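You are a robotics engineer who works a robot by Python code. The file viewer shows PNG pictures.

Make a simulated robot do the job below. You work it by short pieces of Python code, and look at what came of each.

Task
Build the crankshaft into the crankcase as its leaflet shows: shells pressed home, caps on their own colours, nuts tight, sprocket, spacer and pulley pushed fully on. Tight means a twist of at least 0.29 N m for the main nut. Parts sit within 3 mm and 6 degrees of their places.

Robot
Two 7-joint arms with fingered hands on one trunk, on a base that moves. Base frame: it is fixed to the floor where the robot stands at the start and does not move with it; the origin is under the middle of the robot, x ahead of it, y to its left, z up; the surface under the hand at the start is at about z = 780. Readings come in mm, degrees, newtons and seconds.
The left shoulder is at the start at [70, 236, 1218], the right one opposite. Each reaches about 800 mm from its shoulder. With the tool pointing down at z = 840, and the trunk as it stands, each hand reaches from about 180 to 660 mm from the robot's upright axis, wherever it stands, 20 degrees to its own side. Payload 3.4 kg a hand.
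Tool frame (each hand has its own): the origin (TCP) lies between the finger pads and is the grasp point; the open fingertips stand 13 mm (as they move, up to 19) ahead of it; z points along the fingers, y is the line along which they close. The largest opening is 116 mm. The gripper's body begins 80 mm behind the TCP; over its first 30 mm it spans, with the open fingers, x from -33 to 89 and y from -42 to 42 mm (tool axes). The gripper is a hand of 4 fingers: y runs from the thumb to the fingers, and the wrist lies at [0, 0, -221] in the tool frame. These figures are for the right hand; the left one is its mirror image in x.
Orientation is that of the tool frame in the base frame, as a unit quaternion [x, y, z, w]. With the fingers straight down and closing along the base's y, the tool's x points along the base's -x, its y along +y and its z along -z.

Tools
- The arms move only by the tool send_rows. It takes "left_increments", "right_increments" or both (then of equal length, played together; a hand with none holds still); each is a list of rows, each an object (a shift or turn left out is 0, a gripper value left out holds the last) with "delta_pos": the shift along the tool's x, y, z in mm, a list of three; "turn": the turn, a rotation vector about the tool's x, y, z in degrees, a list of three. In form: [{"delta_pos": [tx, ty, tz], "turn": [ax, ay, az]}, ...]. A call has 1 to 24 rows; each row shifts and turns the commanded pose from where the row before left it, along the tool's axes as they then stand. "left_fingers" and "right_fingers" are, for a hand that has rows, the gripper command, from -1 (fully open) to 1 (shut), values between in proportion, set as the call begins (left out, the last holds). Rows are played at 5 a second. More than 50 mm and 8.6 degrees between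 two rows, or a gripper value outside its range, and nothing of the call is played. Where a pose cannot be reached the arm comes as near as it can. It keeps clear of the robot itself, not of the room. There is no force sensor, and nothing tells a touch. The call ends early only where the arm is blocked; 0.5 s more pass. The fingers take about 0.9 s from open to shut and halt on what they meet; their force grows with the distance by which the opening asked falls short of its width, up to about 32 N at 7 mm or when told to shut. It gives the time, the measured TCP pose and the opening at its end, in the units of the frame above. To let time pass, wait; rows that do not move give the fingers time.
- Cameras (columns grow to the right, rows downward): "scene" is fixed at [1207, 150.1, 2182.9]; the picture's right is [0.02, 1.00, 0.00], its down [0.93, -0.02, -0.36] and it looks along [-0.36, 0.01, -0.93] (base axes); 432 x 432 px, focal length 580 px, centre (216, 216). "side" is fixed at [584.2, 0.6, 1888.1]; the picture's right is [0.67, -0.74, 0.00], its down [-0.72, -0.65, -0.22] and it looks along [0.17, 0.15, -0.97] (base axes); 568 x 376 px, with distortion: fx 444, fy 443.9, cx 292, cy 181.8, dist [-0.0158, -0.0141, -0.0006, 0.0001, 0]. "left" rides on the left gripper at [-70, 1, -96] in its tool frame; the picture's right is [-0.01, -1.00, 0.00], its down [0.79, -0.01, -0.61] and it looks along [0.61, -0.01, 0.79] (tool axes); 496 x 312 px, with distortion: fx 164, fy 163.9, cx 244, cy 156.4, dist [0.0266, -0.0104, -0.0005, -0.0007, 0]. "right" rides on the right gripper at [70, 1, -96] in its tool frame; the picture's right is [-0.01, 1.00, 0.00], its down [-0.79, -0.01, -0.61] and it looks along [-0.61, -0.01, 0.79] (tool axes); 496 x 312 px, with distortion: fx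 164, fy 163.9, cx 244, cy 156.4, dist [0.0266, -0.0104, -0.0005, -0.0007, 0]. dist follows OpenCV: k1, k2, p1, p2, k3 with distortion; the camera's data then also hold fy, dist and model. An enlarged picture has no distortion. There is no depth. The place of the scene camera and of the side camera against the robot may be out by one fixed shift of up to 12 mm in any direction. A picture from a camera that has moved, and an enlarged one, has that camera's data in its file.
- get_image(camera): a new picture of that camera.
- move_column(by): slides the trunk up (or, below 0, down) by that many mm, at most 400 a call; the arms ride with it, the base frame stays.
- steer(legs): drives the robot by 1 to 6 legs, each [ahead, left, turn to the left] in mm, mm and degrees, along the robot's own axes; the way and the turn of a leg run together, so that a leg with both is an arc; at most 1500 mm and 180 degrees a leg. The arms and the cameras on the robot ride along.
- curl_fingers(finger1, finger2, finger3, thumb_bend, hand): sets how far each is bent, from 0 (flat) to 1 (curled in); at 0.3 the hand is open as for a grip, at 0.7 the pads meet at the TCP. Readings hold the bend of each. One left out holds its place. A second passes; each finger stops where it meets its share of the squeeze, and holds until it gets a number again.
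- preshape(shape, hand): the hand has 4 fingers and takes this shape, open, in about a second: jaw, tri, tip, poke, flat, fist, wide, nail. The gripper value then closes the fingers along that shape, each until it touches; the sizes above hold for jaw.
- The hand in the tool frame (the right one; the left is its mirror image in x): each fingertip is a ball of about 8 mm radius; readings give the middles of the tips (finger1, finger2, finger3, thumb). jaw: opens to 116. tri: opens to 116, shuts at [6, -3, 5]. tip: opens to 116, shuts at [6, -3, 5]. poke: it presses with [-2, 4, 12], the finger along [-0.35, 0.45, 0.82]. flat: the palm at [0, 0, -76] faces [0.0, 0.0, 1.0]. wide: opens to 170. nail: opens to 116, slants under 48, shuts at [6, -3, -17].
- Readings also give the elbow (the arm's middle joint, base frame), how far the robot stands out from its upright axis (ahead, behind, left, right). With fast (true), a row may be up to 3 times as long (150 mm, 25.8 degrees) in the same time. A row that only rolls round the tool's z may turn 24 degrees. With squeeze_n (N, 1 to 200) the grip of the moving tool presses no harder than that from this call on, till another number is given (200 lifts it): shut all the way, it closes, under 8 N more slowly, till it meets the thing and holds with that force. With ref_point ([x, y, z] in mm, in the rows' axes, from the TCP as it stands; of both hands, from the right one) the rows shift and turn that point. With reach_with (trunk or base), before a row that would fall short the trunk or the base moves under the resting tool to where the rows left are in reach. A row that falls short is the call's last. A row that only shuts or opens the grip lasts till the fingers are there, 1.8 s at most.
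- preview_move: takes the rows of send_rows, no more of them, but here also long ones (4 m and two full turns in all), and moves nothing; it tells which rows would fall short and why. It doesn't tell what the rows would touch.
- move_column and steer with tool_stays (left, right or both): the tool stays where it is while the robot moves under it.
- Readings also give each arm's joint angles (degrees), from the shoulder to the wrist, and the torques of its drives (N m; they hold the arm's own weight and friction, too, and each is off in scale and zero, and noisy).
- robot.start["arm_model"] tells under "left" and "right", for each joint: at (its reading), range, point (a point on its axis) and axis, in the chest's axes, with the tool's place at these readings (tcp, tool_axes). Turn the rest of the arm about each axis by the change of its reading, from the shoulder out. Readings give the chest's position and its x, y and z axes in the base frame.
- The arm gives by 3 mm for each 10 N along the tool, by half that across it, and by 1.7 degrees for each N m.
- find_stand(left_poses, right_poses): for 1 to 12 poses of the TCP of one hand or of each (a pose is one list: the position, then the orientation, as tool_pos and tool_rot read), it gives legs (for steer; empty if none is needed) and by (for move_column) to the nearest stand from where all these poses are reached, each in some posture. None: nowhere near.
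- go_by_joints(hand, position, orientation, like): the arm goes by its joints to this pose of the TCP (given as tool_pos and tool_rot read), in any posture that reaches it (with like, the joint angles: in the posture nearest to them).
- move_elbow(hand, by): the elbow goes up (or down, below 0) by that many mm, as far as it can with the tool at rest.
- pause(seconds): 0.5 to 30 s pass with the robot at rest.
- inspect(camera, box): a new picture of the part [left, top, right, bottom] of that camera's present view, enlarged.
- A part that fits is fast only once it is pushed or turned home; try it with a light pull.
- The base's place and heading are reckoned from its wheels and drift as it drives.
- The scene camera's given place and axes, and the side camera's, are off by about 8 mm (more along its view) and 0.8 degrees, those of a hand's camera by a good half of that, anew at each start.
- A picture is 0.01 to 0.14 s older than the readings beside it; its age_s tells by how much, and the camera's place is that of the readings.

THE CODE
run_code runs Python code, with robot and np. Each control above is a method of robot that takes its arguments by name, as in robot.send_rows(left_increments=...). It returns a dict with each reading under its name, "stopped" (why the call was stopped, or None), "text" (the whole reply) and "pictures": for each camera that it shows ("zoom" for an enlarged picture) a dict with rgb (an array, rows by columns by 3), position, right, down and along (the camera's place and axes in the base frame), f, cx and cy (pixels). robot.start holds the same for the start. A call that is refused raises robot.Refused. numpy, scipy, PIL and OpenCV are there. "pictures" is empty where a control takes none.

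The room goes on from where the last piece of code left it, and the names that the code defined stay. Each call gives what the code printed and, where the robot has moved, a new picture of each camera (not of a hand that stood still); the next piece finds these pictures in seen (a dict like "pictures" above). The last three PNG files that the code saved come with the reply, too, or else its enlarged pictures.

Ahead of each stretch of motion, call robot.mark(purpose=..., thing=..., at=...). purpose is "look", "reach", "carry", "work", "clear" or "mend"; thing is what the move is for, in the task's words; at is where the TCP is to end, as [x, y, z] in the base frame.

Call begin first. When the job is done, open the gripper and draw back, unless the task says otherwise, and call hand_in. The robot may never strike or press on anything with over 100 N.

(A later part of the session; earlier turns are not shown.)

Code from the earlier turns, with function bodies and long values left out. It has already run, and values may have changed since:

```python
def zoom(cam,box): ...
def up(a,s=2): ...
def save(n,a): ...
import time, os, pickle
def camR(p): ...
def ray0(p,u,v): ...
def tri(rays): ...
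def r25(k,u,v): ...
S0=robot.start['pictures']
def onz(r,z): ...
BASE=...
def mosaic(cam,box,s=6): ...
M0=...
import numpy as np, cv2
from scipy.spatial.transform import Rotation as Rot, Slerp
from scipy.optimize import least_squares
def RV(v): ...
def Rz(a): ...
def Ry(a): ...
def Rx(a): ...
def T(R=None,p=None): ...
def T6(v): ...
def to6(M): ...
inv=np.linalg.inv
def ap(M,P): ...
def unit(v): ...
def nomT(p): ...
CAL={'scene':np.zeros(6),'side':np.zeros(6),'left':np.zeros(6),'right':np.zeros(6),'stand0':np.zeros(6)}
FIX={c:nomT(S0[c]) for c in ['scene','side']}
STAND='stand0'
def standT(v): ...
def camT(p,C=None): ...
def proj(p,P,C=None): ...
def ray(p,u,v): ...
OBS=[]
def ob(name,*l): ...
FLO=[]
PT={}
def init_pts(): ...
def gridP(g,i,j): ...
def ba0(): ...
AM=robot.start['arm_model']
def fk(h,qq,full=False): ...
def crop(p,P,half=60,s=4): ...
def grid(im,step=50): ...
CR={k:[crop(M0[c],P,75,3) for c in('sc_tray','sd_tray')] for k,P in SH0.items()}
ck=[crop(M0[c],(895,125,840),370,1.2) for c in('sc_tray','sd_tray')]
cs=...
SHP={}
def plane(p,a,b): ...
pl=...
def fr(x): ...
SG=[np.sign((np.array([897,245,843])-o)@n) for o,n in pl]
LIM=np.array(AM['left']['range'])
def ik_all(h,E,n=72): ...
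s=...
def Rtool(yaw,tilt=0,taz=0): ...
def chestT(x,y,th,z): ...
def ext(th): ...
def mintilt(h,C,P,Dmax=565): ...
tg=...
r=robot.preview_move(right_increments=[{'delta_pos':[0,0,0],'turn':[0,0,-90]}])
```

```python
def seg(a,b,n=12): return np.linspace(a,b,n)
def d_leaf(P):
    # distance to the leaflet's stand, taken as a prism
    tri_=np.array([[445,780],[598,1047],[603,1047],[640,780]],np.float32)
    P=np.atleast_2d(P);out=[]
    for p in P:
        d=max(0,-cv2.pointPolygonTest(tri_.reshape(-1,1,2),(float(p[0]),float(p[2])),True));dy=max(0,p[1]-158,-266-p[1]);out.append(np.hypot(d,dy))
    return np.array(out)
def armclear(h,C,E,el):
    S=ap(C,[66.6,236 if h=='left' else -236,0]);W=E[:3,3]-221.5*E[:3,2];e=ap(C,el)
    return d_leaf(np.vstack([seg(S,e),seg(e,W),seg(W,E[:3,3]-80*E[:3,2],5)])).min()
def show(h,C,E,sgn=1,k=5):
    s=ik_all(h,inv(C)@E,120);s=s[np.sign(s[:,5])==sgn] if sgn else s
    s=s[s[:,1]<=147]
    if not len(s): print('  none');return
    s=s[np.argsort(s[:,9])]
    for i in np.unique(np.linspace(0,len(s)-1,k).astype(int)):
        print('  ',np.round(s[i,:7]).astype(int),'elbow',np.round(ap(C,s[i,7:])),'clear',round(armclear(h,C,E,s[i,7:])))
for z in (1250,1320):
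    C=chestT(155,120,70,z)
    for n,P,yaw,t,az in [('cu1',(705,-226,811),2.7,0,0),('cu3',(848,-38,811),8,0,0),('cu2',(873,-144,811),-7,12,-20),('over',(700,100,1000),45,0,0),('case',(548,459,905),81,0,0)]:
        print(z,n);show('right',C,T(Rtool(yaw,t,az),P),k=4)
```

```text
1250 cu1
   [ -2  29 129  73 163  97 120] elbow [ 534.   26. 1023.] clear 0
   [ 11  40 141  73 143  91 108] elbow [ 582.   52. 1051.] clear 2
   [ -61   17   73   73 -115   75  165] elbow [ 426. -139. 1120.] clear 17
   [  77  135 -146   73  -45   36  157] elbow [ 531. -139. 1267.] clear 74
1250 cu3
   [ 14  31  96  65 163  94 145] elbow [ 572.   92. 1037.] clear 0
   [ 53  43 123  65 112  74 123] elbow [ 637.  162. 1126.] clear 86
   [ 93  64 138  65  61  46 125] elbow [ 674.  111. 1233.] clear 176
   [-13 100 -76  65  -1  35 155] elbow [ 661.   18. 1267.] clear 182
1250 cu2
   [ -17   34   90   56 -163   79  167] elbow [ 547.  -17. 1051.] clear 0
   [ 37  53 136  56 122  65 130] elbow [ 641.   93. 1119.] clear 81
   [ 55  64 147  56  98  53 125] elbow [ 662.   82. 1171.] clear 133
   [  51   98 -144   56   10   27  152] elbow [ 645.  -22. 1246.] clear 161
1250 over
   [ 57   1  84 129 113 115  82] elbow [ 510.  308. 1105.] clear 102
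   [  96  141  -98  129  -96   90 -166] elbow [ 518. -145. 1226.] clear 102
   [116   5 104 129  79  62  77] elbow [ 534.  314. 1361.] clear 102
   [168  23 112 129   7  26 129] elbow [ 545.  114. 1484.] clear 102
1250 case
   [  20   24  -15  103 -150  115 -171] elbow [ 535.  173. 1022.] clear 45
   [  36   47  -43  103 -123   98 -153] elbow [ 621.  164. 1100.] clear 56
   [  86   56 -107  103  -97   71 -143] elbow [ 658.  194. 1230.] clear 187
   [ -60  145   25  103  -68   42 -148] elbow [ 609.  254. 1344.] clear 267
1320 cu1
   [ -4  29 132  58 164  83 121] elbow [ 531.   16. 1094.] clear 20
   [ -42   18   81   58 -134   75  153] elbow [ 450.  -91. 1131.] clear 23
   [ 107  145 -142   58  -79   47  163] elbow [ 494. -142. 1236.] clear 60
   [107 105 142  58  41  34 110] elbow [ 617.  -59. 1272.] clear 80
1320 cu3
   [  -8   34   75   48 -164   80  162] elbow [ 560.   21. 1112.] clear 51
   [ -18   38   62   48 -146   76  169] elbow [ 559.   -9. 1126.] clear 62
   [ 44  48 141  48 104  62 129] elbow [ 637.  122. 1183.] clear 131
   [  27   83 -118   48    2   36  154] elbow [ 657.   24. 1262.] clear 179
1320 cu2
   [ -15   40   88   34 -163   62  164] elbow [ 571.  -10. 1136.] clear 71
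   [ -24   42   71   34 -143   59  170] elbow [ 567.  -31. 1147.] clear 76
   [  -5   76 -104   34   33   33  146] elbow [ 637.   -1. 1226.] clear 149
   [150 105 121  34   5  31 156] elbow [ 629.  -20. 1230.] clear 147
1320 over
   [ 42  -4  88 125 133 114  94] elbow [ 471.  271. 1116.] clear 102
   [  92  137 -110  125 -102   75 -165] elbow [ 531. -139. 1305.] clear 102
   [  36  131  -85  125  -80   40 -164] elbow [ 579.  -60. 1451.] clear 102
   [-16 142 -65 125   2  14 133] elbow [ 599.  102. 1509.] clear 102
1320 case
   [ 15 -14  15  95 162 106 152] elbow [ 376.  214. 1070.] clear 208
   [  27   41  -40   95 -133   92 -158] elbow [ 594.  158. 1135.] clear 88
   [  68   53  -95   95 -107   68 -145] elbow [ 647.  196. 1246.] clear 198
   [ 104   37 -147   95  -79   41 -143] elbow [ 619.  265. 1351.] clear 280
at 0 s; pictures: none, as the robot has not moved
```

```python
st=dict(robot.start);LOG=[];SHOT=[0]
def upd(r,tag=''):
    global st
    st={**st,**{k:v for k,v in r.items() if k!='pictures'}};SHOT[0]+=1
    LOG.append((tag,STAND,{k:v for k,v in st.items() if k not in('text','pictures','arm_model')}))
    if r.get('stopped'): print('STOPPED:',r['stopped'])
    return r
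def odo(h):
    return T(Rot.from_quat(st[h+'_tool_rot']).as_matrix(),st[h+'_tool_pos'])
def W(): return standT(CAL[STAND])
def tool(h): return W()@odo(h)
def chest(): 
    U,_,V=np.linalg.svd(np.array(st['chest axes']).T);return W()@T(U@V,st['chest position'])
def desc(E):
    z=E[:3,2];y=E[:3,1];t=np.degrees(np.arccos(np.clip(-z[2],-1,1)));az=np.degrees(np.arctan2(z[1],z[0]))
    R=Rtool(90,t,az).dot(Rtool(90).T).T@E[:3,:3]
    return f"{E[:3,3]} yaw {np.degrees(np.arctan2(R[1,1],R[0,1]))%360:.1f} tilt {t:.1f} az {az:.0f}"
def rep(*hs):
    for h in hs or('left','right'):
        e=ap(W(),st[h+'_elbow'])
        print(h,desc(tool(h)),'w',st[h+'_grip_width'],'q',np.round(st[h+'_joint angles']).astype(int),'elbow',np.round(e),'leaf',round(armclear(h,chest(),tool(h),ap(inv(chest()),e))),'t',st['clock'],'chest z',st['chest position'][2])
def mark(purpose,thing,P): robot.mark(purpose=purpose,thing=thing,at=[float(x) for x in ap(inv(W()),P)])
robot.mark(purpose='reach',thing='copper bearing shell',at=[490,555,1162])
upd(robot.move_column(by=100),'col')
r=upd(robot.steer(legs=[[0,0,70],[164,-105,0]]),'steer');print(r['text'])
CAL['stand1']=np.zeros(6);STAND='stand1'
rep()
```

```text
clock: 7.2
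left_tool_pos: [31.5, 574.2, 1203.9]
left_tool_rot: [-0.566, 0.824, -0.001, 0.0]
left_grip_width: 115.9
left_shape: jaw
left_bend: [0.3, 0.3, 0.3, 0.3]
left_fingertips: [[-18.8, 66.0, 5.3], [19.2, 65.8, 5.2], [18.7, -65.3, 4.8], [-19.5, -66.0, 4.9]]
left_joint angles: [70.1, 68.1, -46.3, 122.2, 97.4, -114.9, 143.1]
left_joint torques: [7.51, 1.96, 4.04, -0.9, -0.04, 0.03, -0.09]
left_elbow: [-225.1, 471.1, 1292.8]
right_tool_pos: [496.5, 548.0, 1163.3]
right_tool_rot: [-0.567, 0.824, -0.001, 0.001]
right_grip_width: 116.1
right_shape: jaw
right_bend: [0.3, 0.3, 0.3, 0.3]
right_fingertips: [[18.9, 66.1, 4.7], [-18.5, 66.4, 5.5], [-18.2, -66.7, 5.0], [18.5, -66.5, 4.4]]
right_joint angles: [75.2, 31.1, -56.7, 86.6, -105.5, 114.1, 138.4]
right_joint torques: [14.38, -0.4, 5.16, 0.97, 0.03, 0.0, 0.03]
right_elbow: [601.6, 282.3, 1268.0]
trunk travel left (down, up): [-823.0, 117.0]
robot x, y, heading: [157.1, 117.3, 68.9]
stands out: [572.0, 263.0, 557.0, 433.0]
chest position: [156.8, 121.1, 1316.4]
chest axes: [[0.3582, 0.9337, -0.002], [-0.9337, 0.3582, -0.0009], [-0.0001, 0.0021, 1.0]]
left [  31.5  574.2 1203.9] yaw 159.0 tilt 0.1 az -56 w 115.9 q [  70   68  -46  122   97 -115  143] elbow [-225.  471. 1293.] leaf 696 t 7.2 chest z 1316.4
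right [ 496.5  548.  1163.3] yaw 159.1 tilt 0.2 az -10 w 116.1 q [  75   31  -57   87 -106  114  138] elbow [ 602.  282. 1268.] leaf 249 t 7.2 chest z 1316.4
at 7 s; pictures: scene, right, left, side
```

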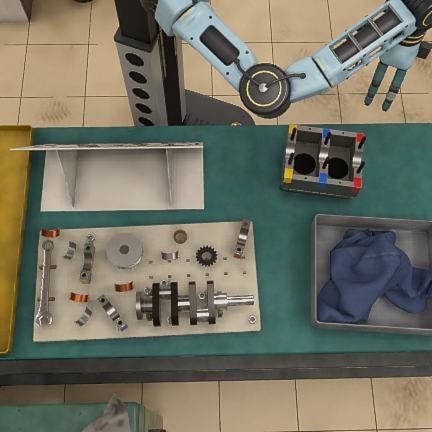

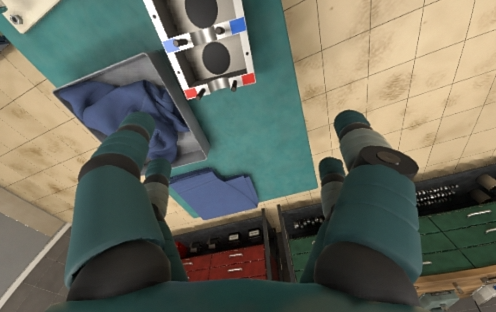

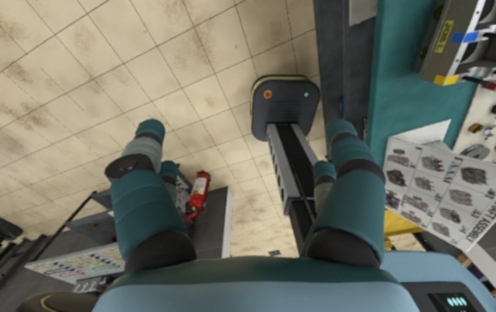

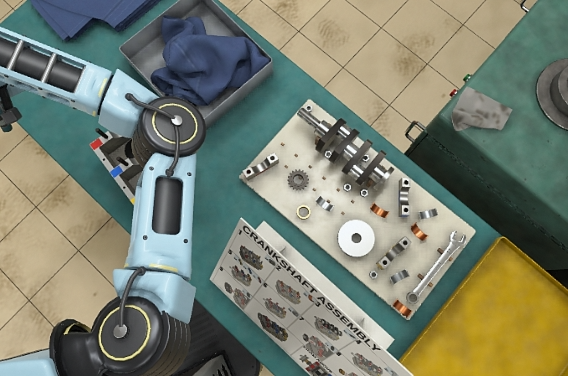

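```python
def curcam(cam):
    if cam in FIX: p=dict(S0[cam])
    else:
        p=dict(zoom(cam,[200,120,280,170]));f,cx,cy,_,_=BASE[cam];p.update(f=f,cx=cx,cy=cy)
    p['cam']=cam;p['stand']=STAND;return p
def look(cam,P,rad,s=6,maxpx=1100):
    p=curcam(cam);P=np.atleast_2d(np.array(P,float));uv=proj(p,P);dep=ap(inv(camT(p)),P)[:,2]
    r=rad*p['f']/dep.min()*(1.15 if cam not in FIX else 1);_,_,_,Wd,Ht=BASE[cam]
    l,t=np.floor(uv.min(0)-r);rr,b=np.ceil(uv.max(0)+r);box=[int(max(0,l)),int(max(0,t)),int(min(Wd,rr)),int(min(Ht,b))]
    s=min(s,maxpx/max(box[2]-box[0],box[3]-box[1]))
    m=mosaic(cam,box,s);m['stand']=STAND
    if cam not in FIX: m['shot']=f'shot_{cam}_{SHOT[0]}';m['odo']=odo(cam);m['tips']=np.array(st[cam+'_fingertips'])
    return m
# edge models: arrays of point, tangent, two face normals, radius (>0: silhouette of a cylinder round that axis point)
def e_line(a,b,n1=(0,0,1),n2=None,step=2.5,r=0,inset=0.8):
    a=np.array(a,float);b=np.array(b,float);Ln=np.linalg.norm(b-a);t=(b-a)/Ln;n=max(2,int(Ln/step))
    P=np.linspace(a+t*inset,b-t*inset,n);n2=n1 if n2 is None else n2
    return np.c_[P,np.tile(np.r_[t,n1,n2,r],(n,1))]
def e_arc(c,u,v,R,a0=0,a1=360,n1=None,rad=0,n=24):
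    c,u,v=[np.array(x,float) for x in(c,u,v)];a=np.radians(np.linspace(a0,a1,n,endpoint=(a1-a0<360)))[:,None]
    d=np.cos(a)*u+np.sin(a)*v;t=-np.sin(a)*u+np.cos(a)*v;n1=np.tile(np.cross(u,v) if n1 is None else n1,(n,1))
    return np.c_[c+R*d,t,n1,rad*d if rad else n1,np.zeros(n)]
def e_cyl(a,b,R,step=2.5): return np.vstack([e_line(a,b,step=step,r=R),e_line(a,b,step=step,r=-R)])
def e_poly(P,n1=(0,0,1),step=2.5): return np.vstack([e_line(P[i],P[(i+1)%len(P)],n1,step=step) for i in range(len(P))])
EX,EY,EZ=np.eye(3)
def e_cam(m,Mco):
    P=ap(Mco,m[:,:3]);t=m[:,3:6]@Mco[:3,:3].T
    s=np.cross(t,P);s/=np.linalg.norm(s,axis=1)[:,None]
    return P+s*m[:,12:13],t
def pix(p,Q): return np.c_[p['cx']+p['f']*Q[:,0]/Q[:,2],p['cy']+p['f']*Q[:,1]/Q[:,2]]
def e_vis(m,Mco):
    P=ap(Mco,m[:,:3]);v=-P/np.linalg.norm(P,axis=1)[:,None]
    return (((m[:,6:9]@Mco[:3,:3].T)*v).sum(1)>.05)|(((m[:,9:12]@Mco[:3,:3].T)*v).sum(1)>.05)|(m[:,12]!=0)
def e_match(p,m,Mo,k=6,thr=6,mask=None):
    Mco=inv(camT(p))@Mo;Q,t=e_cam(m,Mco);uv=pix(p,Q);d=pix(p,Q+.01*t)-uv;d/=np.linalg.norm(d,axis=1)[:,None];n=np.c_[-d[:,1],d[:,0]]
    if '_f' not in p: p['_f']=cv2.GaussianBlur(p['rgb'].astype(np.float32),(0,0),0.8)
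    H,Wd=p['rgb'].shape[:2];o=np.arange(-k-1,k+1.01,.5)
    ok=e_vis(m,Mco)&(Q[:,2]>0)&(uv[:,0]>k+4)&(uv[:,0]<Wd-k-4)&(uv[:,1]>k+4)&(uv[:,1]<H-k-4)
    if mask is not None: ok&=mask(p,ap(Mo,m[:,:3]))
    pr=0
    for a in(-1.5,0,1.5):
        X=uv[:,None]+o[None,:,None]*n[:,None]+a*d[:,None]
        pr=pr+cv2.remap(p['_f'],X[...,0].astype(np.float32),X[...,1].astype(np.float32),cv2.INTER_LINEAR)/3
    g=np.linalg.norm(pr[:,2:]-pr[:,:-2],axis=2)/1.7;oo=o[1:-1]
    pk=np.zeros_like(g,bool);pk[:,1:-1]=(g[:,1:-1]>=g[:,:-2])&(g[:,1:-1]>g[:,2:])
    sc=np.sqrt(g)*pk*np.exp(-.5*(oo/(.7*k))**2);i=sc.argmax(1).clip(1,len(oo)-2);r=np.arange(len(g))
    a,b,c=g[r,i-1],g[r,i],g[r,i+1];off=oo[i]+.25*(a-c)/np.minimum(a-2*b+c,-1e-6)
    ok&=(b>thr)&pk[r,i]
    idx=np.where(ok)[0];return idx,(uv+off[:,None]*n)[idx],n[idx]
def e_res(p,m,Mo,mt,C=None):
    idx,uv,n=mt;Q,_=e_cam(m[idx],inv(camT(p,C))@Mo);return ((pix(p,Q)-uv)*n).sum(1)
def draw(p,items,s=1,col=(0,255,0)):
    im=cv2.resize(p['rgb'],None,fx=s,fy=s,interpolation=cv2.INTER_CUBIC) if s!=1 else p['rgb'].copy()
    for j,(m,Mo) in enumerate(items):
        Mco=inv(camT(p))@Mo;Q,_=e_cam(m,Mco);uv=pix(p,Q)[e_vis(m,Mco)&(Q[:,2]>1)]
        for u,v in uv:
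            if abs(u)<1e4 and abs(v)<1e4: cv2.circle(im,(int(((u+.5)*s-.5)*16),int(((v+.5)*s-.5)*16)),16,[col,(255,0,255),(0,255,255),(255,255,0)][j%4],-1,cv2.LINE_AA,4)
    return im
def row(ims,h=None):
    h=h or max(i.shape[0] for i in ims);return np.hstack([cv2.resize(i,(int(i.shape[1]*h/i.shape[0]),h),interpolation=cv2.INTER_CUBIC if i.shape[0]<h else cv2.INTER_AREA) for i in ims])
CD=np.array([84.4,48.3,75.,9.7,68.8,3.,34.,51.,4.9])   # pitch, patch in, patch out, patch half width, hole x, hole r, stud x, stud h, stud r
def case_model(D=None,studs=True):
    pi,xi,xo,hw,hx,hr,sx,sh,sr=CD if D is None else D;l=[]
    for y in(-pi,0,pi):
        for s in(-1,1):
            l.append(e_line([s*xi,y-hw,0],[s*xi,y+hw,0],step=2.4)[:7]);
            l+= [e_line([s*xi,y+w,0],[s*xo,y+w,0],step=2.6)[:9] for w in(-hw,hw)]
            if studs: l.append(e_cyl([s*sx,y,4],[s*sx,y,46],sr,4))
    for y in(-pi/2,pi/2):
        for s in(-1,1): l.append(e_arc([s*hx,y,0],EX,EY,hr,n=12))
    return np.vstack(l)
CASE=T(Rz(-8.9),np.mean([PT[n] for n in('hYn','hYf','hRn','hRf')],0));print(CASE)
P1r=look('right',ap(CASE,[[-75,-94,0],[75,-94,0],[-75,94,0],[75,94,50]]),15)
P1l=look('left',ap(CASE,[[-75,-94,-120],[75,-94,0],[-75,94,-120],[75,94,50]]),15,4)
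cm=case_model()
save('a.png',row([draw(P1r,[(cm,CASE)]),draw(P1l,[(cm,CASE)])]));save('b.png',row([draw(M0[k],[(cm,CASE)]) for k in('sc_case','sd_case')],800))
```

```text
[[  0.99   0.15   0.   547.52]
 [ -0.15   0.99  -0.   458.97]
 [ -0.     0.     1.   900.46]
 [  0.     0.     0.     1.  ]]
at 7 s; pictures: a.png, b.png
```

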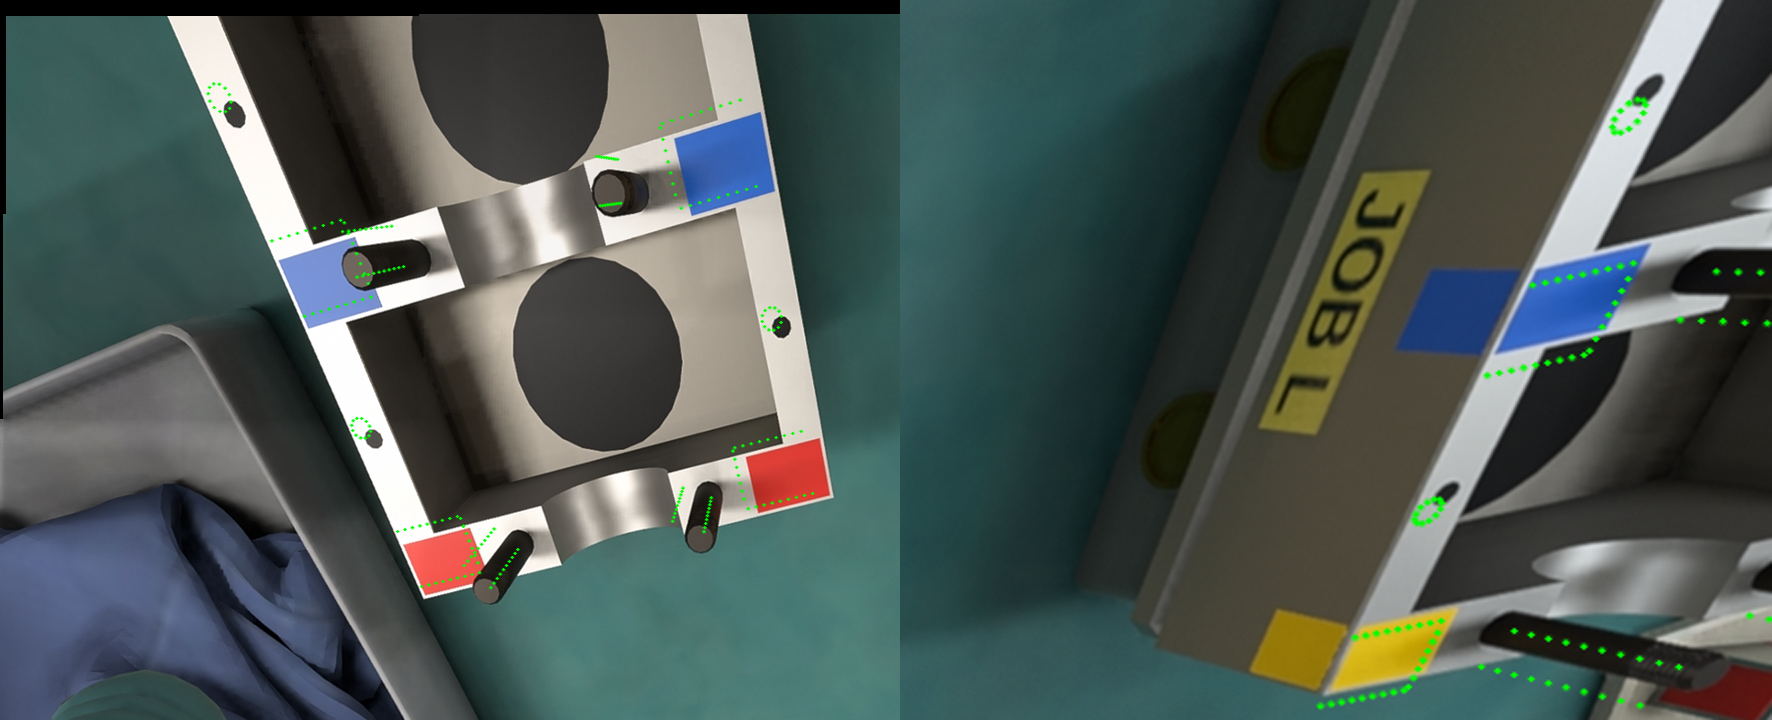

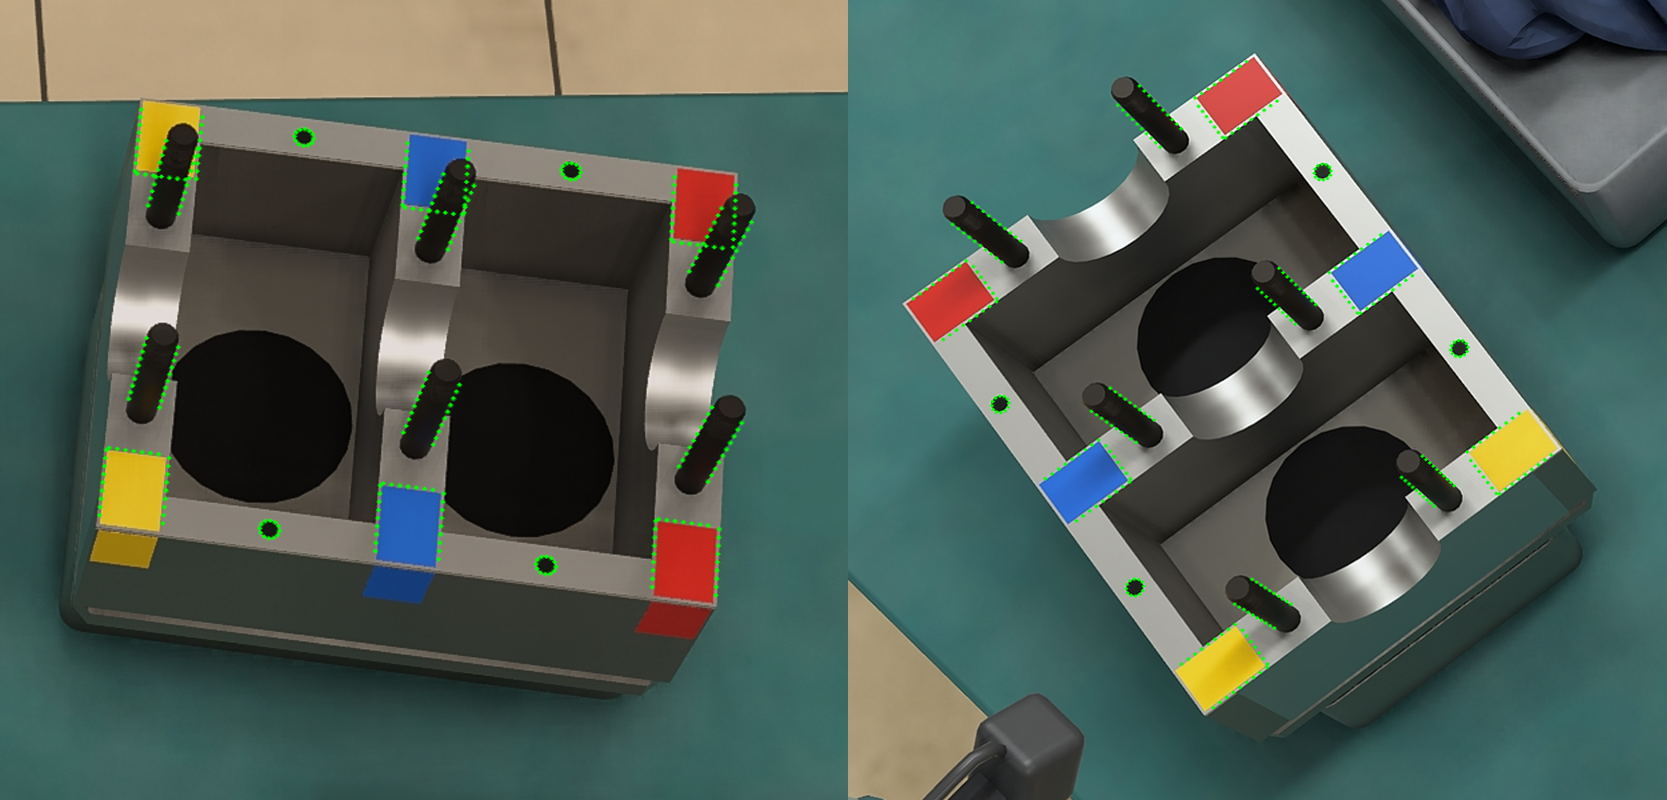

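```python
_zoom=zoom
def zoom(cam,box):
    z=dict(_zoom(cam,box));z['cx']-=.5;z['cy']-=.5;return z
for p in list(M0.values())+[P1r,P1l]: p['cx']-=.5;p['cy']-=.5
def tipmodel(p,r=8,cut=0.25,dirs=None,which=range(4)):
    Mt=inv(p['odo'])@nomT(p);o=Mt[:3,3];l=[]
    for i in which:
        c=p['tips'][i];v=unit(c-o);u=unit(np.cross(v,EY));w=np.cross(v,u);m=e_arc(c,u,w,r,n=40,n1=-v)
        d=EZ if dirs is None else dirs[i];d=unit(d-(d@v)*v)
        l.append(m[(m[:,:3]-c)@d/r>cut])
    return np.vstack(l)
TP={h:look(h,ap(tool(h),st[h+'_fingertips']),22,5,1700) for h in('left','right')}
for h in TP: print(inv(TP[h]['odo'])@nomT(TP[h]))
C0=dict(CAL);CAL['left']=np.zeros(6);CAL['right']=np.zeros(6)
save('a.png',np.vstack([cv2.resize(draw(TP[h],[(tipmodel(TP[h],cut=-2),tool(h))]),(1600,int(1600*TP[h]['rgb'].shape[0]/TP[h]['rgb'].shape[1]))) for h in TP]))
CAL.update(C0)
z=look('scene',tool('right')[:3,3]+[0,0,30],110);save('b.png',draw(z,[(np.vstack([e_arc(c,EY,EZ,8) for c in st['right_fingertips']]),tool('right'))],1.5))
```

```text
[[ -0.01   0.79   0.61 -69.98]
 [ -1.    -0.01  -0.01   2.57]
 [  0.    -0.61   0.79 -96.58]
 [  0.     0.     0.     1.  ]]
[[ -0.01  -0.8   -0.61  71.75]
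 [  1.    -0.01  -0.01  -0.65]
 [ -0.    -0.61   0.8  -96.34]
 [  0.     0.     0.     1.  ]]
at 7 s; pictures: a.png, b.png
```

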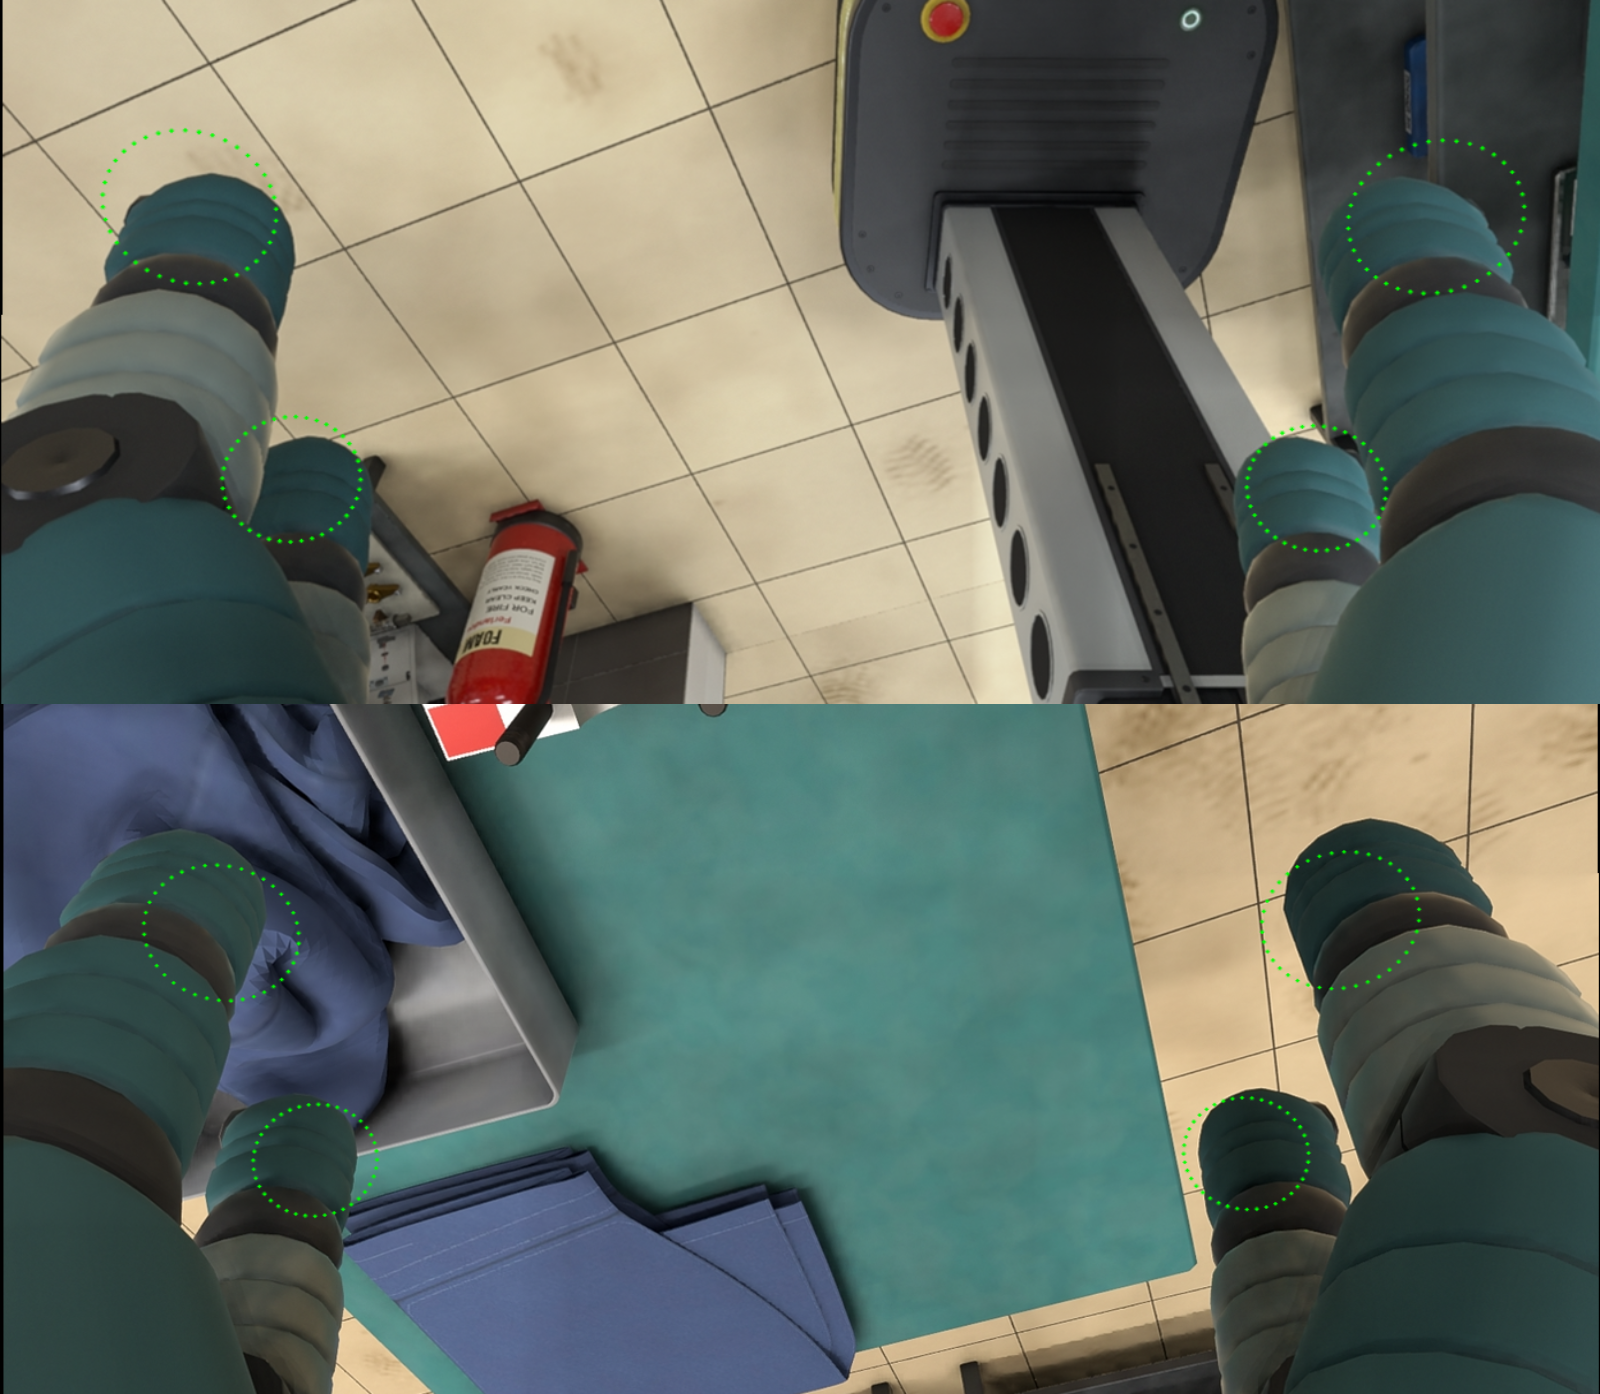

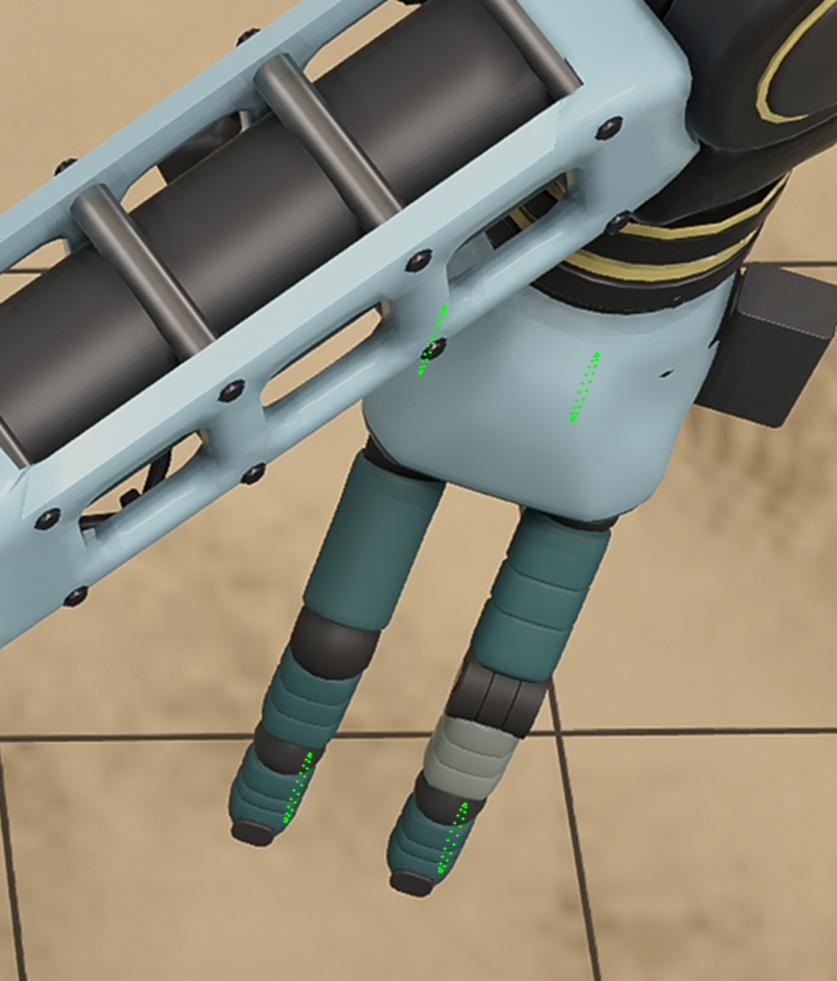

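```python
PRI={'scene':[9,9,14,.6,.6,.6],'side':[9,9,14,.6,.6,.6],'left':[3,3,8,.4,.4,.4],'right':[3,3,8,.4,.4,.4]}
def rel(p): return inv(p['odo'])@nomT(p)
MN={h:T(rel(TP[h])[:3,:3],[70*(1 if h=='right' else -1),1,-96]) for h in TP}
for h in TP:
    sx=1 if h=='right' else -1
    print(h,rel(TP[h])[:3,:3].round(4).tolist())
for k,h,tag in(('L_all','left',0),('R_all','right',0)):
    M0[k]['stand']='stand0';M0[k]['shot']='shot_'+h+'_0';M0[k]['odo']=T(Rot.from_quat(robot.start[h+'_tool_rot']).as_matrix(),robot.start[h+'_tool_pos'])
    print(h,rel(M0[k])[:3].round(4).tolist())
def tips_fit(h,p,x0):
    # camera in the tool frame from the fingertip outlines; turn taken from the bundle
    x=np.array(x0,float)
    for k in(30,16,8,5):
        Mc=MN[h]@T6(np.r_[x[:3],CAL[h][3:]]);q=dict(p);q['odo']=nomT(p)@inv(MN[h])
        m=tipmodel(q,x[3],.55);u=(m[:,:3]-np.repeat(q['tips'],1,0)[np.argmin(np.linalg.norm(m[:,None,:3]-q['tips'],axis=2),1)])/x[3];c=m[:,:3]-u*x[3]
        Mo=camT(p)@inv(Mc);idx,uv,n=e_match(p,m,Mo,k,4)
        def f(y):
            Q=ap(inv(MN[h]@T6(np.r_[y[:3],CAL[h][3:]])),(c+u*y[3])[idx]);return np.r_[((pix(p,Q)-uv)*n).sum(1),(y[3]-8)/.3]
        s=least_squares(f,x,loss='soft_l1');x=s.x
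    print(h,x,len(idx),np.median(np.abs(s.fun)))
    Mc=MN[h]@T6(np.r_[x[:3],CAL[h][3:]]);return x,draw(p,[(tipmodel(q,x[3],-2),camT(p)@inv(Mc))])
o=[tips_fit('left',TP['left'],[0,0,-8,8]),tips_fit('right',TP['right'],[0,-2,8,8])]
save('a.png',np.vstack([cv2.resize(i[1],(1400,int(1400*i[1].shape[0]/i[1].shape[1]))) for i in o]))
```

```text
left [[-0.0122, 0.7949, 0.6066], [-0.9999, -0.0101, -0.0069], [0.0007, -0.6067, 0.795]]
right [[-0.0084, -0.7954, -0.606], [1.0, -0.0067, -0.005], [-0.0001, -0.6061, 0.7954]]
left [[-0.0088, 0.7946, 0.6071, -70.4011], [-1.0, -0.0075, -0.0047, 0.366], [0.0008, -0.6071, 0.7946, -96.6011]]
right [[-0.0118, -0.7937, -0.6082, 69.0013], [0.9999, -0.0079, -0.0091, -1.8313], [0.0024, -0.6083, 0.7937, -96.4663]]
left [-1.64 -2.45 -7.66  7.89] 39 0.5760142900124379
right [ 0.69 -0.1   5.3   8.29] 43 1.5857920419488116
at 7 s; pictures: a.png
```

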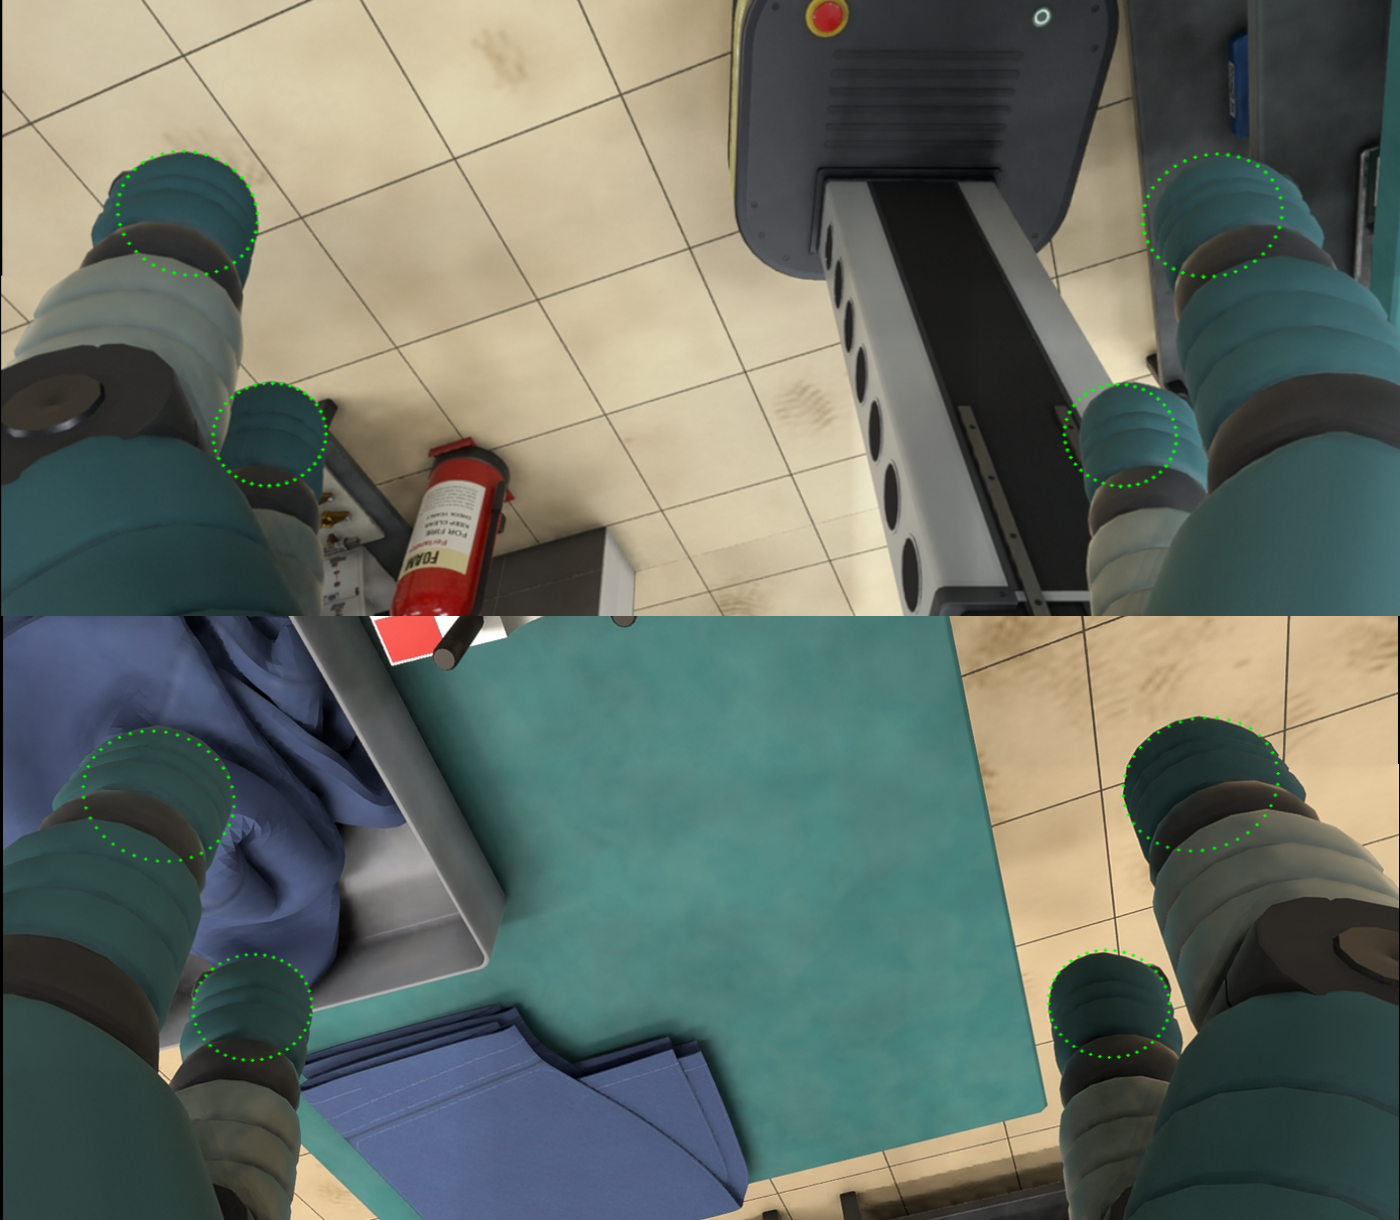

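```python
for i in range(2):
    r=robot.get_image(camera='right');print(r.keys(),r['pictures']['right']['position'],r['pictures']['right']['along'])
def rawchest(s):
    U,_,V=np.linalg.svd(np.array(s['chest axes']).T);return T(U@V,s['chest position'])
for s in [robot.start]+[l[2] for l in LOG]:
    for h in('left','right'):
        E=T(Rot.from_quat(s[h+'_tool_rot']).as_matrix(),s[h+'_tool_pos']);F=rawchest(s)@fk(h,s[h+'_joint angles'])
        print(h,to6(inv(E)@F),s[h+'_tool_pos'],s['robot x, y, heading'],s['chest position'])
for h in('left','right'): print(h,seen[h]['position'] if h in seen else None,TP[h]['position'])
```

```text
dict_keys(['stopped', 'text', 'taken', 'pictures']) [ 471.2  480.8 1259.6] [ 0.22  0.56 -0.8 ]
dict_keys(['stopped', 'text', 'taken', 'pictures']) [ 471.2  480.8 1259.6] [ 0.22  0.56 -0.8 ]
left [ 3.09 -1.17 -1.66 -0.09 -0.14  0.  ] [381.9, 282.0, 1102.9] [0.0, 0.6, -0.2] [3.3, 0.6, 1218.2]
right [ 2.63 -1.78 -2.02  0.16 -0.2   0.27] [521.8, -164.0, 1062.4] [0.0, 0.6, -0.2] [3.3, 0.6, 1218.2]
left [ 3.2   1.01 -2.   -0.09 -0.09 -0.02] [382.9, 281.2, 1201.7] [0.0, 0.6, -0.2] [4.1, 1.6, 1317.0]
right [ 2.74  0.71 -1.07  0.05 -0.23  0.2 ] [522.3, -165.7, 1162.8] [0.0, 0.6, -0.2] [4.1, 1.6, 1317.0]
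left [ 2.76  0.62 -0.81  0.06 -0.25 -0.21] [31.5, 574.2, 1203.9] [157.1, 117.3, 68.9] [156.8, 121.1, 1316.4]
right [ 4.61 -2.17 -0.99 -0.05  0.01  0.01] [496.5, 548.0, 1163.3] [157.1, 117.3, 68.9] [156.8, 121.1, 1316.4]
left [  54.1  640.6 1300.4] [  54.1  640.6 1300.4]
right [ 471.2  480.8 1259.6] [ 471.2  480.8 1259.6]
at 7 s; pictures: none, as the robot has not moved
```

```python
for h in TP:
    sx=1 if h=='right' else -1
    a=np.array([[-0.0100,-0.7946*sx*sx,0],[0,0,0],[0,0,0]])
MN={'left':T((rel(TP['left'])[:3,:3]+rel(M0['L_all'])[:3,:3])/2,[-70.2,1,-96.5]),'right':T((rel(TP['right'])[:3,:3]+rel(M0['R_all'])[:3,:3])/2,[70.2,1,-96.5])}
for h in MN:
    U,_,V=np.linalg.svd(MN[h][:3,:3]);MN[h][:3,:3]=U@V
CAL['case']=np.r_[CASE[:3,3],0,0,-8.9];CAL['dims']=CD.copy()
EPICS=[]   # (picture, model name)
MODELS={'case':lambda C:(case_model(C['dims']),T6(C['case']))}
MPRI={'left':(np.array([-1.2,-2.0,-8.0]),1.2),'right':(np.array([0.6,-0.1,5.3]),1.2)}
SHOTS=np.array([.7,.7,.7,.08,.08,.08])
def ba(ks=(4,2.5),keys=None,verbose=True):
    global CASE,CD
    pics=[p for p,_ in EPICS]+[o[1] for o in OBS]
    for p in pics:
        if 'shot' in p and p['shot'] not in CAL: CAL[p['shot']]=np.zeros(6)
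    init_pts()
    ky=keys or list(CAL);ky=[k for k in ky if k!='stand0'];names=list(PT) if keys is None else []
    for kk in ks:
        mt=[]
        for p,mn in EPICS:
            m,Mo=MODELS[mn](CAL);mt.append(e_match(p,m,Mo,kk,mask=p.get('mask')))
        sz=np.cumsum([0]+[len(CAL[k]) for k in ky]);x0=np.concatenate([CAL[k] for k in ky]+[PT[n] for n in names])
        def un(x):
            C=dict(CAL);C.update({k:x[sz[i]:sz[i+1]] for i,k in enumerate(ky)});P=dict(PT);P.update({n:x[sz[-1]+3*i:sz[-1]+3*i+3] for i,n in enumerate(names)});return C,P
        byp={}
        for o in OBS:
            if o[0] in PT: byp.setdefault(id(o[1]),[]).append(o)
        blocks=[]
        def deps(p): return [p['cam']] if p['cam'] in FIX else [p['cam'],p.get('stand','stand0'),p.get('shot')]
        for l in byp.values():
            uv=np.array([o[2:4] for o in l]);sg=np.array([o[4] for o in l])[:,None]
            blocks.append((deps(l[0][1])+['P'+o[0] for o in l],lambda C,P,l=l,uv=uv,sg=sg:((proj(l[0][1],np.array([P[o[0]] for o in l]),C)-uv)/sg*1.6).ravel()))
        for p in {id(f[0]):f[0] for f in FLO}.values():
            l=[f for f in FLO if f[0] is p]
            blocks.append((deps(p)+['grid'],lambda C,P,l=l,p=p:(proj(p,np.array([gridP(C['grid'],f[3],f[4]) for f in l]),C)-np.array([f[1:3] for f in l])).ravel()))
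        for (p,mn),t in zip(EPICS,mt):
            def fe(C,P,p=p,mn=mn,t=t):
                key=(mn,C[mn].tobytes(),C['dims'].tobytes())
                if key not in MC: 
                    if len(MC)>200: MC.clear()
                    MC[key]=MODELS[mn](C)
                return e_res(p,*MC[key],t,C)
            blocks.append((deps(p)+[mn,'dims'],fe))
        ne=len(blocks)
        for k in CAL:
            if k in PRI: blocks.append(([k],lambda C,P,k=k:C[k]/PRI[k]))
            if k in MPRI: blocks.append(([k],lambda C,P,k=k:(C[k][:3]-MPRI[k][0])/MPRI[k][1]))
            if k.startswith('shot'): blocks.append(([k],lambda C,P,k=k:C[k]/SHOTS))
            if k.startswith('stand') and k!='stand0': blocks.append(([k],lambda C,P,k=k:C[k]/[20,20,.7,.04,.04,1.5]))
        blocks.append((['grid'],lambda C,P:C['grid'][4:]));blocks.append((['case'],lambda C,P:C['case'][3:5]/.03))
        blocks.append((['dims'],lambda C,P:(C['dims']-CD0)/[1,1,.01,1,1,1,1,.01,1]))
        blocks.append((['PlfBL','PlfFL','PlfFR'],lambda C,P:np.array([(P['lfBL'][2]-783)/2,(P['lfFL'][2]-783)/2,(P['lfFR'][2]-P['lfFL'][2])/.5])))
        for grp,sg in(([n for n in PT if n[:2] in('pg','ph')],.3),(['nutF','nut0','nut1'],.2),(['rcn','ycn','bcn','ycf','bcf','rcf'],.6)):
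            blocks.append((['P'+n for n in grp],lambda C,P,grp=grp,sg=sg:(lambda z:(z-z.mean())/sg)(np.array([P[n][2] for n in grp]))))
        owner=sum([[k]*len(CAL[k]) for k in ky],[])+sum([['P'+n]*3 for n in names],[])
        x=x0.copy()
        for it in range(5):
            C,P=un(x);rs=[f(C,P) for _,f in blocks];off=np.cumsum([0]+[len(r) for r in rs]);r=np.concatenate(rs);J=np.zeros((len(r),len(x)))
            for j in range(len(x)):
                y=x.copy();y[j]+=1e-3;C2,P2=un(y)
                for b,(d,f) in enumerate(blocks):
                    if owner[j] in d: J[off[b]:off[b+1],j]=(f(C2,P2)-rs[b])/1e-3
            w=np.ones(len(r));w[:off[ne]]=1/(1+(r[:off[ne]]/1.2)**2)
            Hs=J.T@(J*w[:,None])+1e-6*np.eye(len(x));x=x-np.linalg.solve(Hs,J.T@(w*r))
        C,P=un(x);CAL.update(C);PT.update(P)
    CASE=T6(CAL['case']);CD=CAL['dims']
    if verbose:
        sd=np.sqrt(np.diag(np.linalg.inv(Hs)))
        for i,k in enumerate(ky):
            if verbose>1 or not k.startswith('shot'): print(k,CAL[k],'+-',sd[sz[i]:sz[i+1]])
        print('edges',[(len(r),round(float(np.median(np.abs(r))),2)) for r in rs[ne-len(EPICS):ne]])
MC={};CD0=CD.copy()
OBS[:]=[o for o in OBS if not(o[0][0]=='c' and o[0][1] in'YR')]
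for n in('cYn','cYf','cRn','cRf'): PT.pop(n)
for n,u,v in[('hYf',234,114),('hRf',374,439),('hRn',781,326),('sBf',357,268),('sBn',609,193),('sRf',487,591),('sRn',700,539)]:
    k=P1r['rgb'].shape[0]/720;OBS.append((n,P1r,u*k,v*k,3.))
k=P1l['rgb'].shape[0]/720
for n,u,v in[('hRn',1649,89),('hYn',1446,495)]: OBS.append((n,P1l,(u-900)*k,v*k,3.))
EPICS[:]=[(M0['sc_case'],'case'),(M0['sd_case'],'case')]
t=time.time();ba((3,),verbose=0)
EPICS+=[(P1r,'case'),(P1l,'case'),(M0['L_all'],'case')]
ba((6,3,2.5),verbose=2);print(time.time()-t)
cm=case_model();save('a.png',row([draw(P1r,[(cm,CASE)]),draw(P1l,[(cm,CASE)])],560))
```

```text
scene [ 4.53 -6.43  4.9   0.24  0.83 -0.4 ] +- [2.66 1.93 3.36 0.05 0.08 0.17]
side [-11.02   7.22   3.44  -0.04   0.03  -0.11] +- [1.51 1.48 2.12 0.06 0.07 0.18]
left [-0.82 -1.68 -7.78 -0.06  0.33  0.49] +- [0.99 0.95 0.96 0.1  0.12 0.15]
right [ 0.62  0.36  5.14 -0.02 -0.73 -0.28] +- [1.   0.96 0.94 0.1  0.15 0.17]
grid [ 67.28 483.23 277.56  -0.04   0.     0.  ] +- [2.22 2.09 0.36 0.18 1.   1.  ]
stand1 [ 0.58 -6.78 -0.08 -0.01 -0.01 -0.72] +- [2.01 1.85 0.62 0.04 0.04 0.13]
case [548.6  458.5  901.41  -0.     0.02  -9.02] +- [1.54 1.39 1.06 0.03 0.03 0.18]
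dims [84.37 49.12 75.    9.43 68.62  2.76 34.07 51.    4.69] +- [0.22 0.13 0.01 0.04 0.18 0.03 0.09 0.01 0.02]
shot_left_0 [-0.03 -0.08 -0.13  0.    0.02 -0.01] +- [0.66 0.64 0.63 0.07 0.07 0.07]
shot_right_0 [-0.08  0.06 -0.13 -0.02 -0.01  0.01] +- [0.66 0.65 0.63 0.07 0.08 0.08]
shot_right_2 [ 0.11  0.11  0.12  0.02 -0.02 -0.02] +- [0.66 0.64 0.63 0.07 0.08 0.08]
shot_left_2 [ 0.11  0.1   0.15 -0.   -0.01  0.03] +- [0.66 0.66 0.65 0.07 0.07 0.07]
edges [(295, 0.32), (311, 0.15), (205, 0.38), (96, 0.49), (53, 0.44)]
2.5134925842285156
at 7 s; pictures: a.png
```

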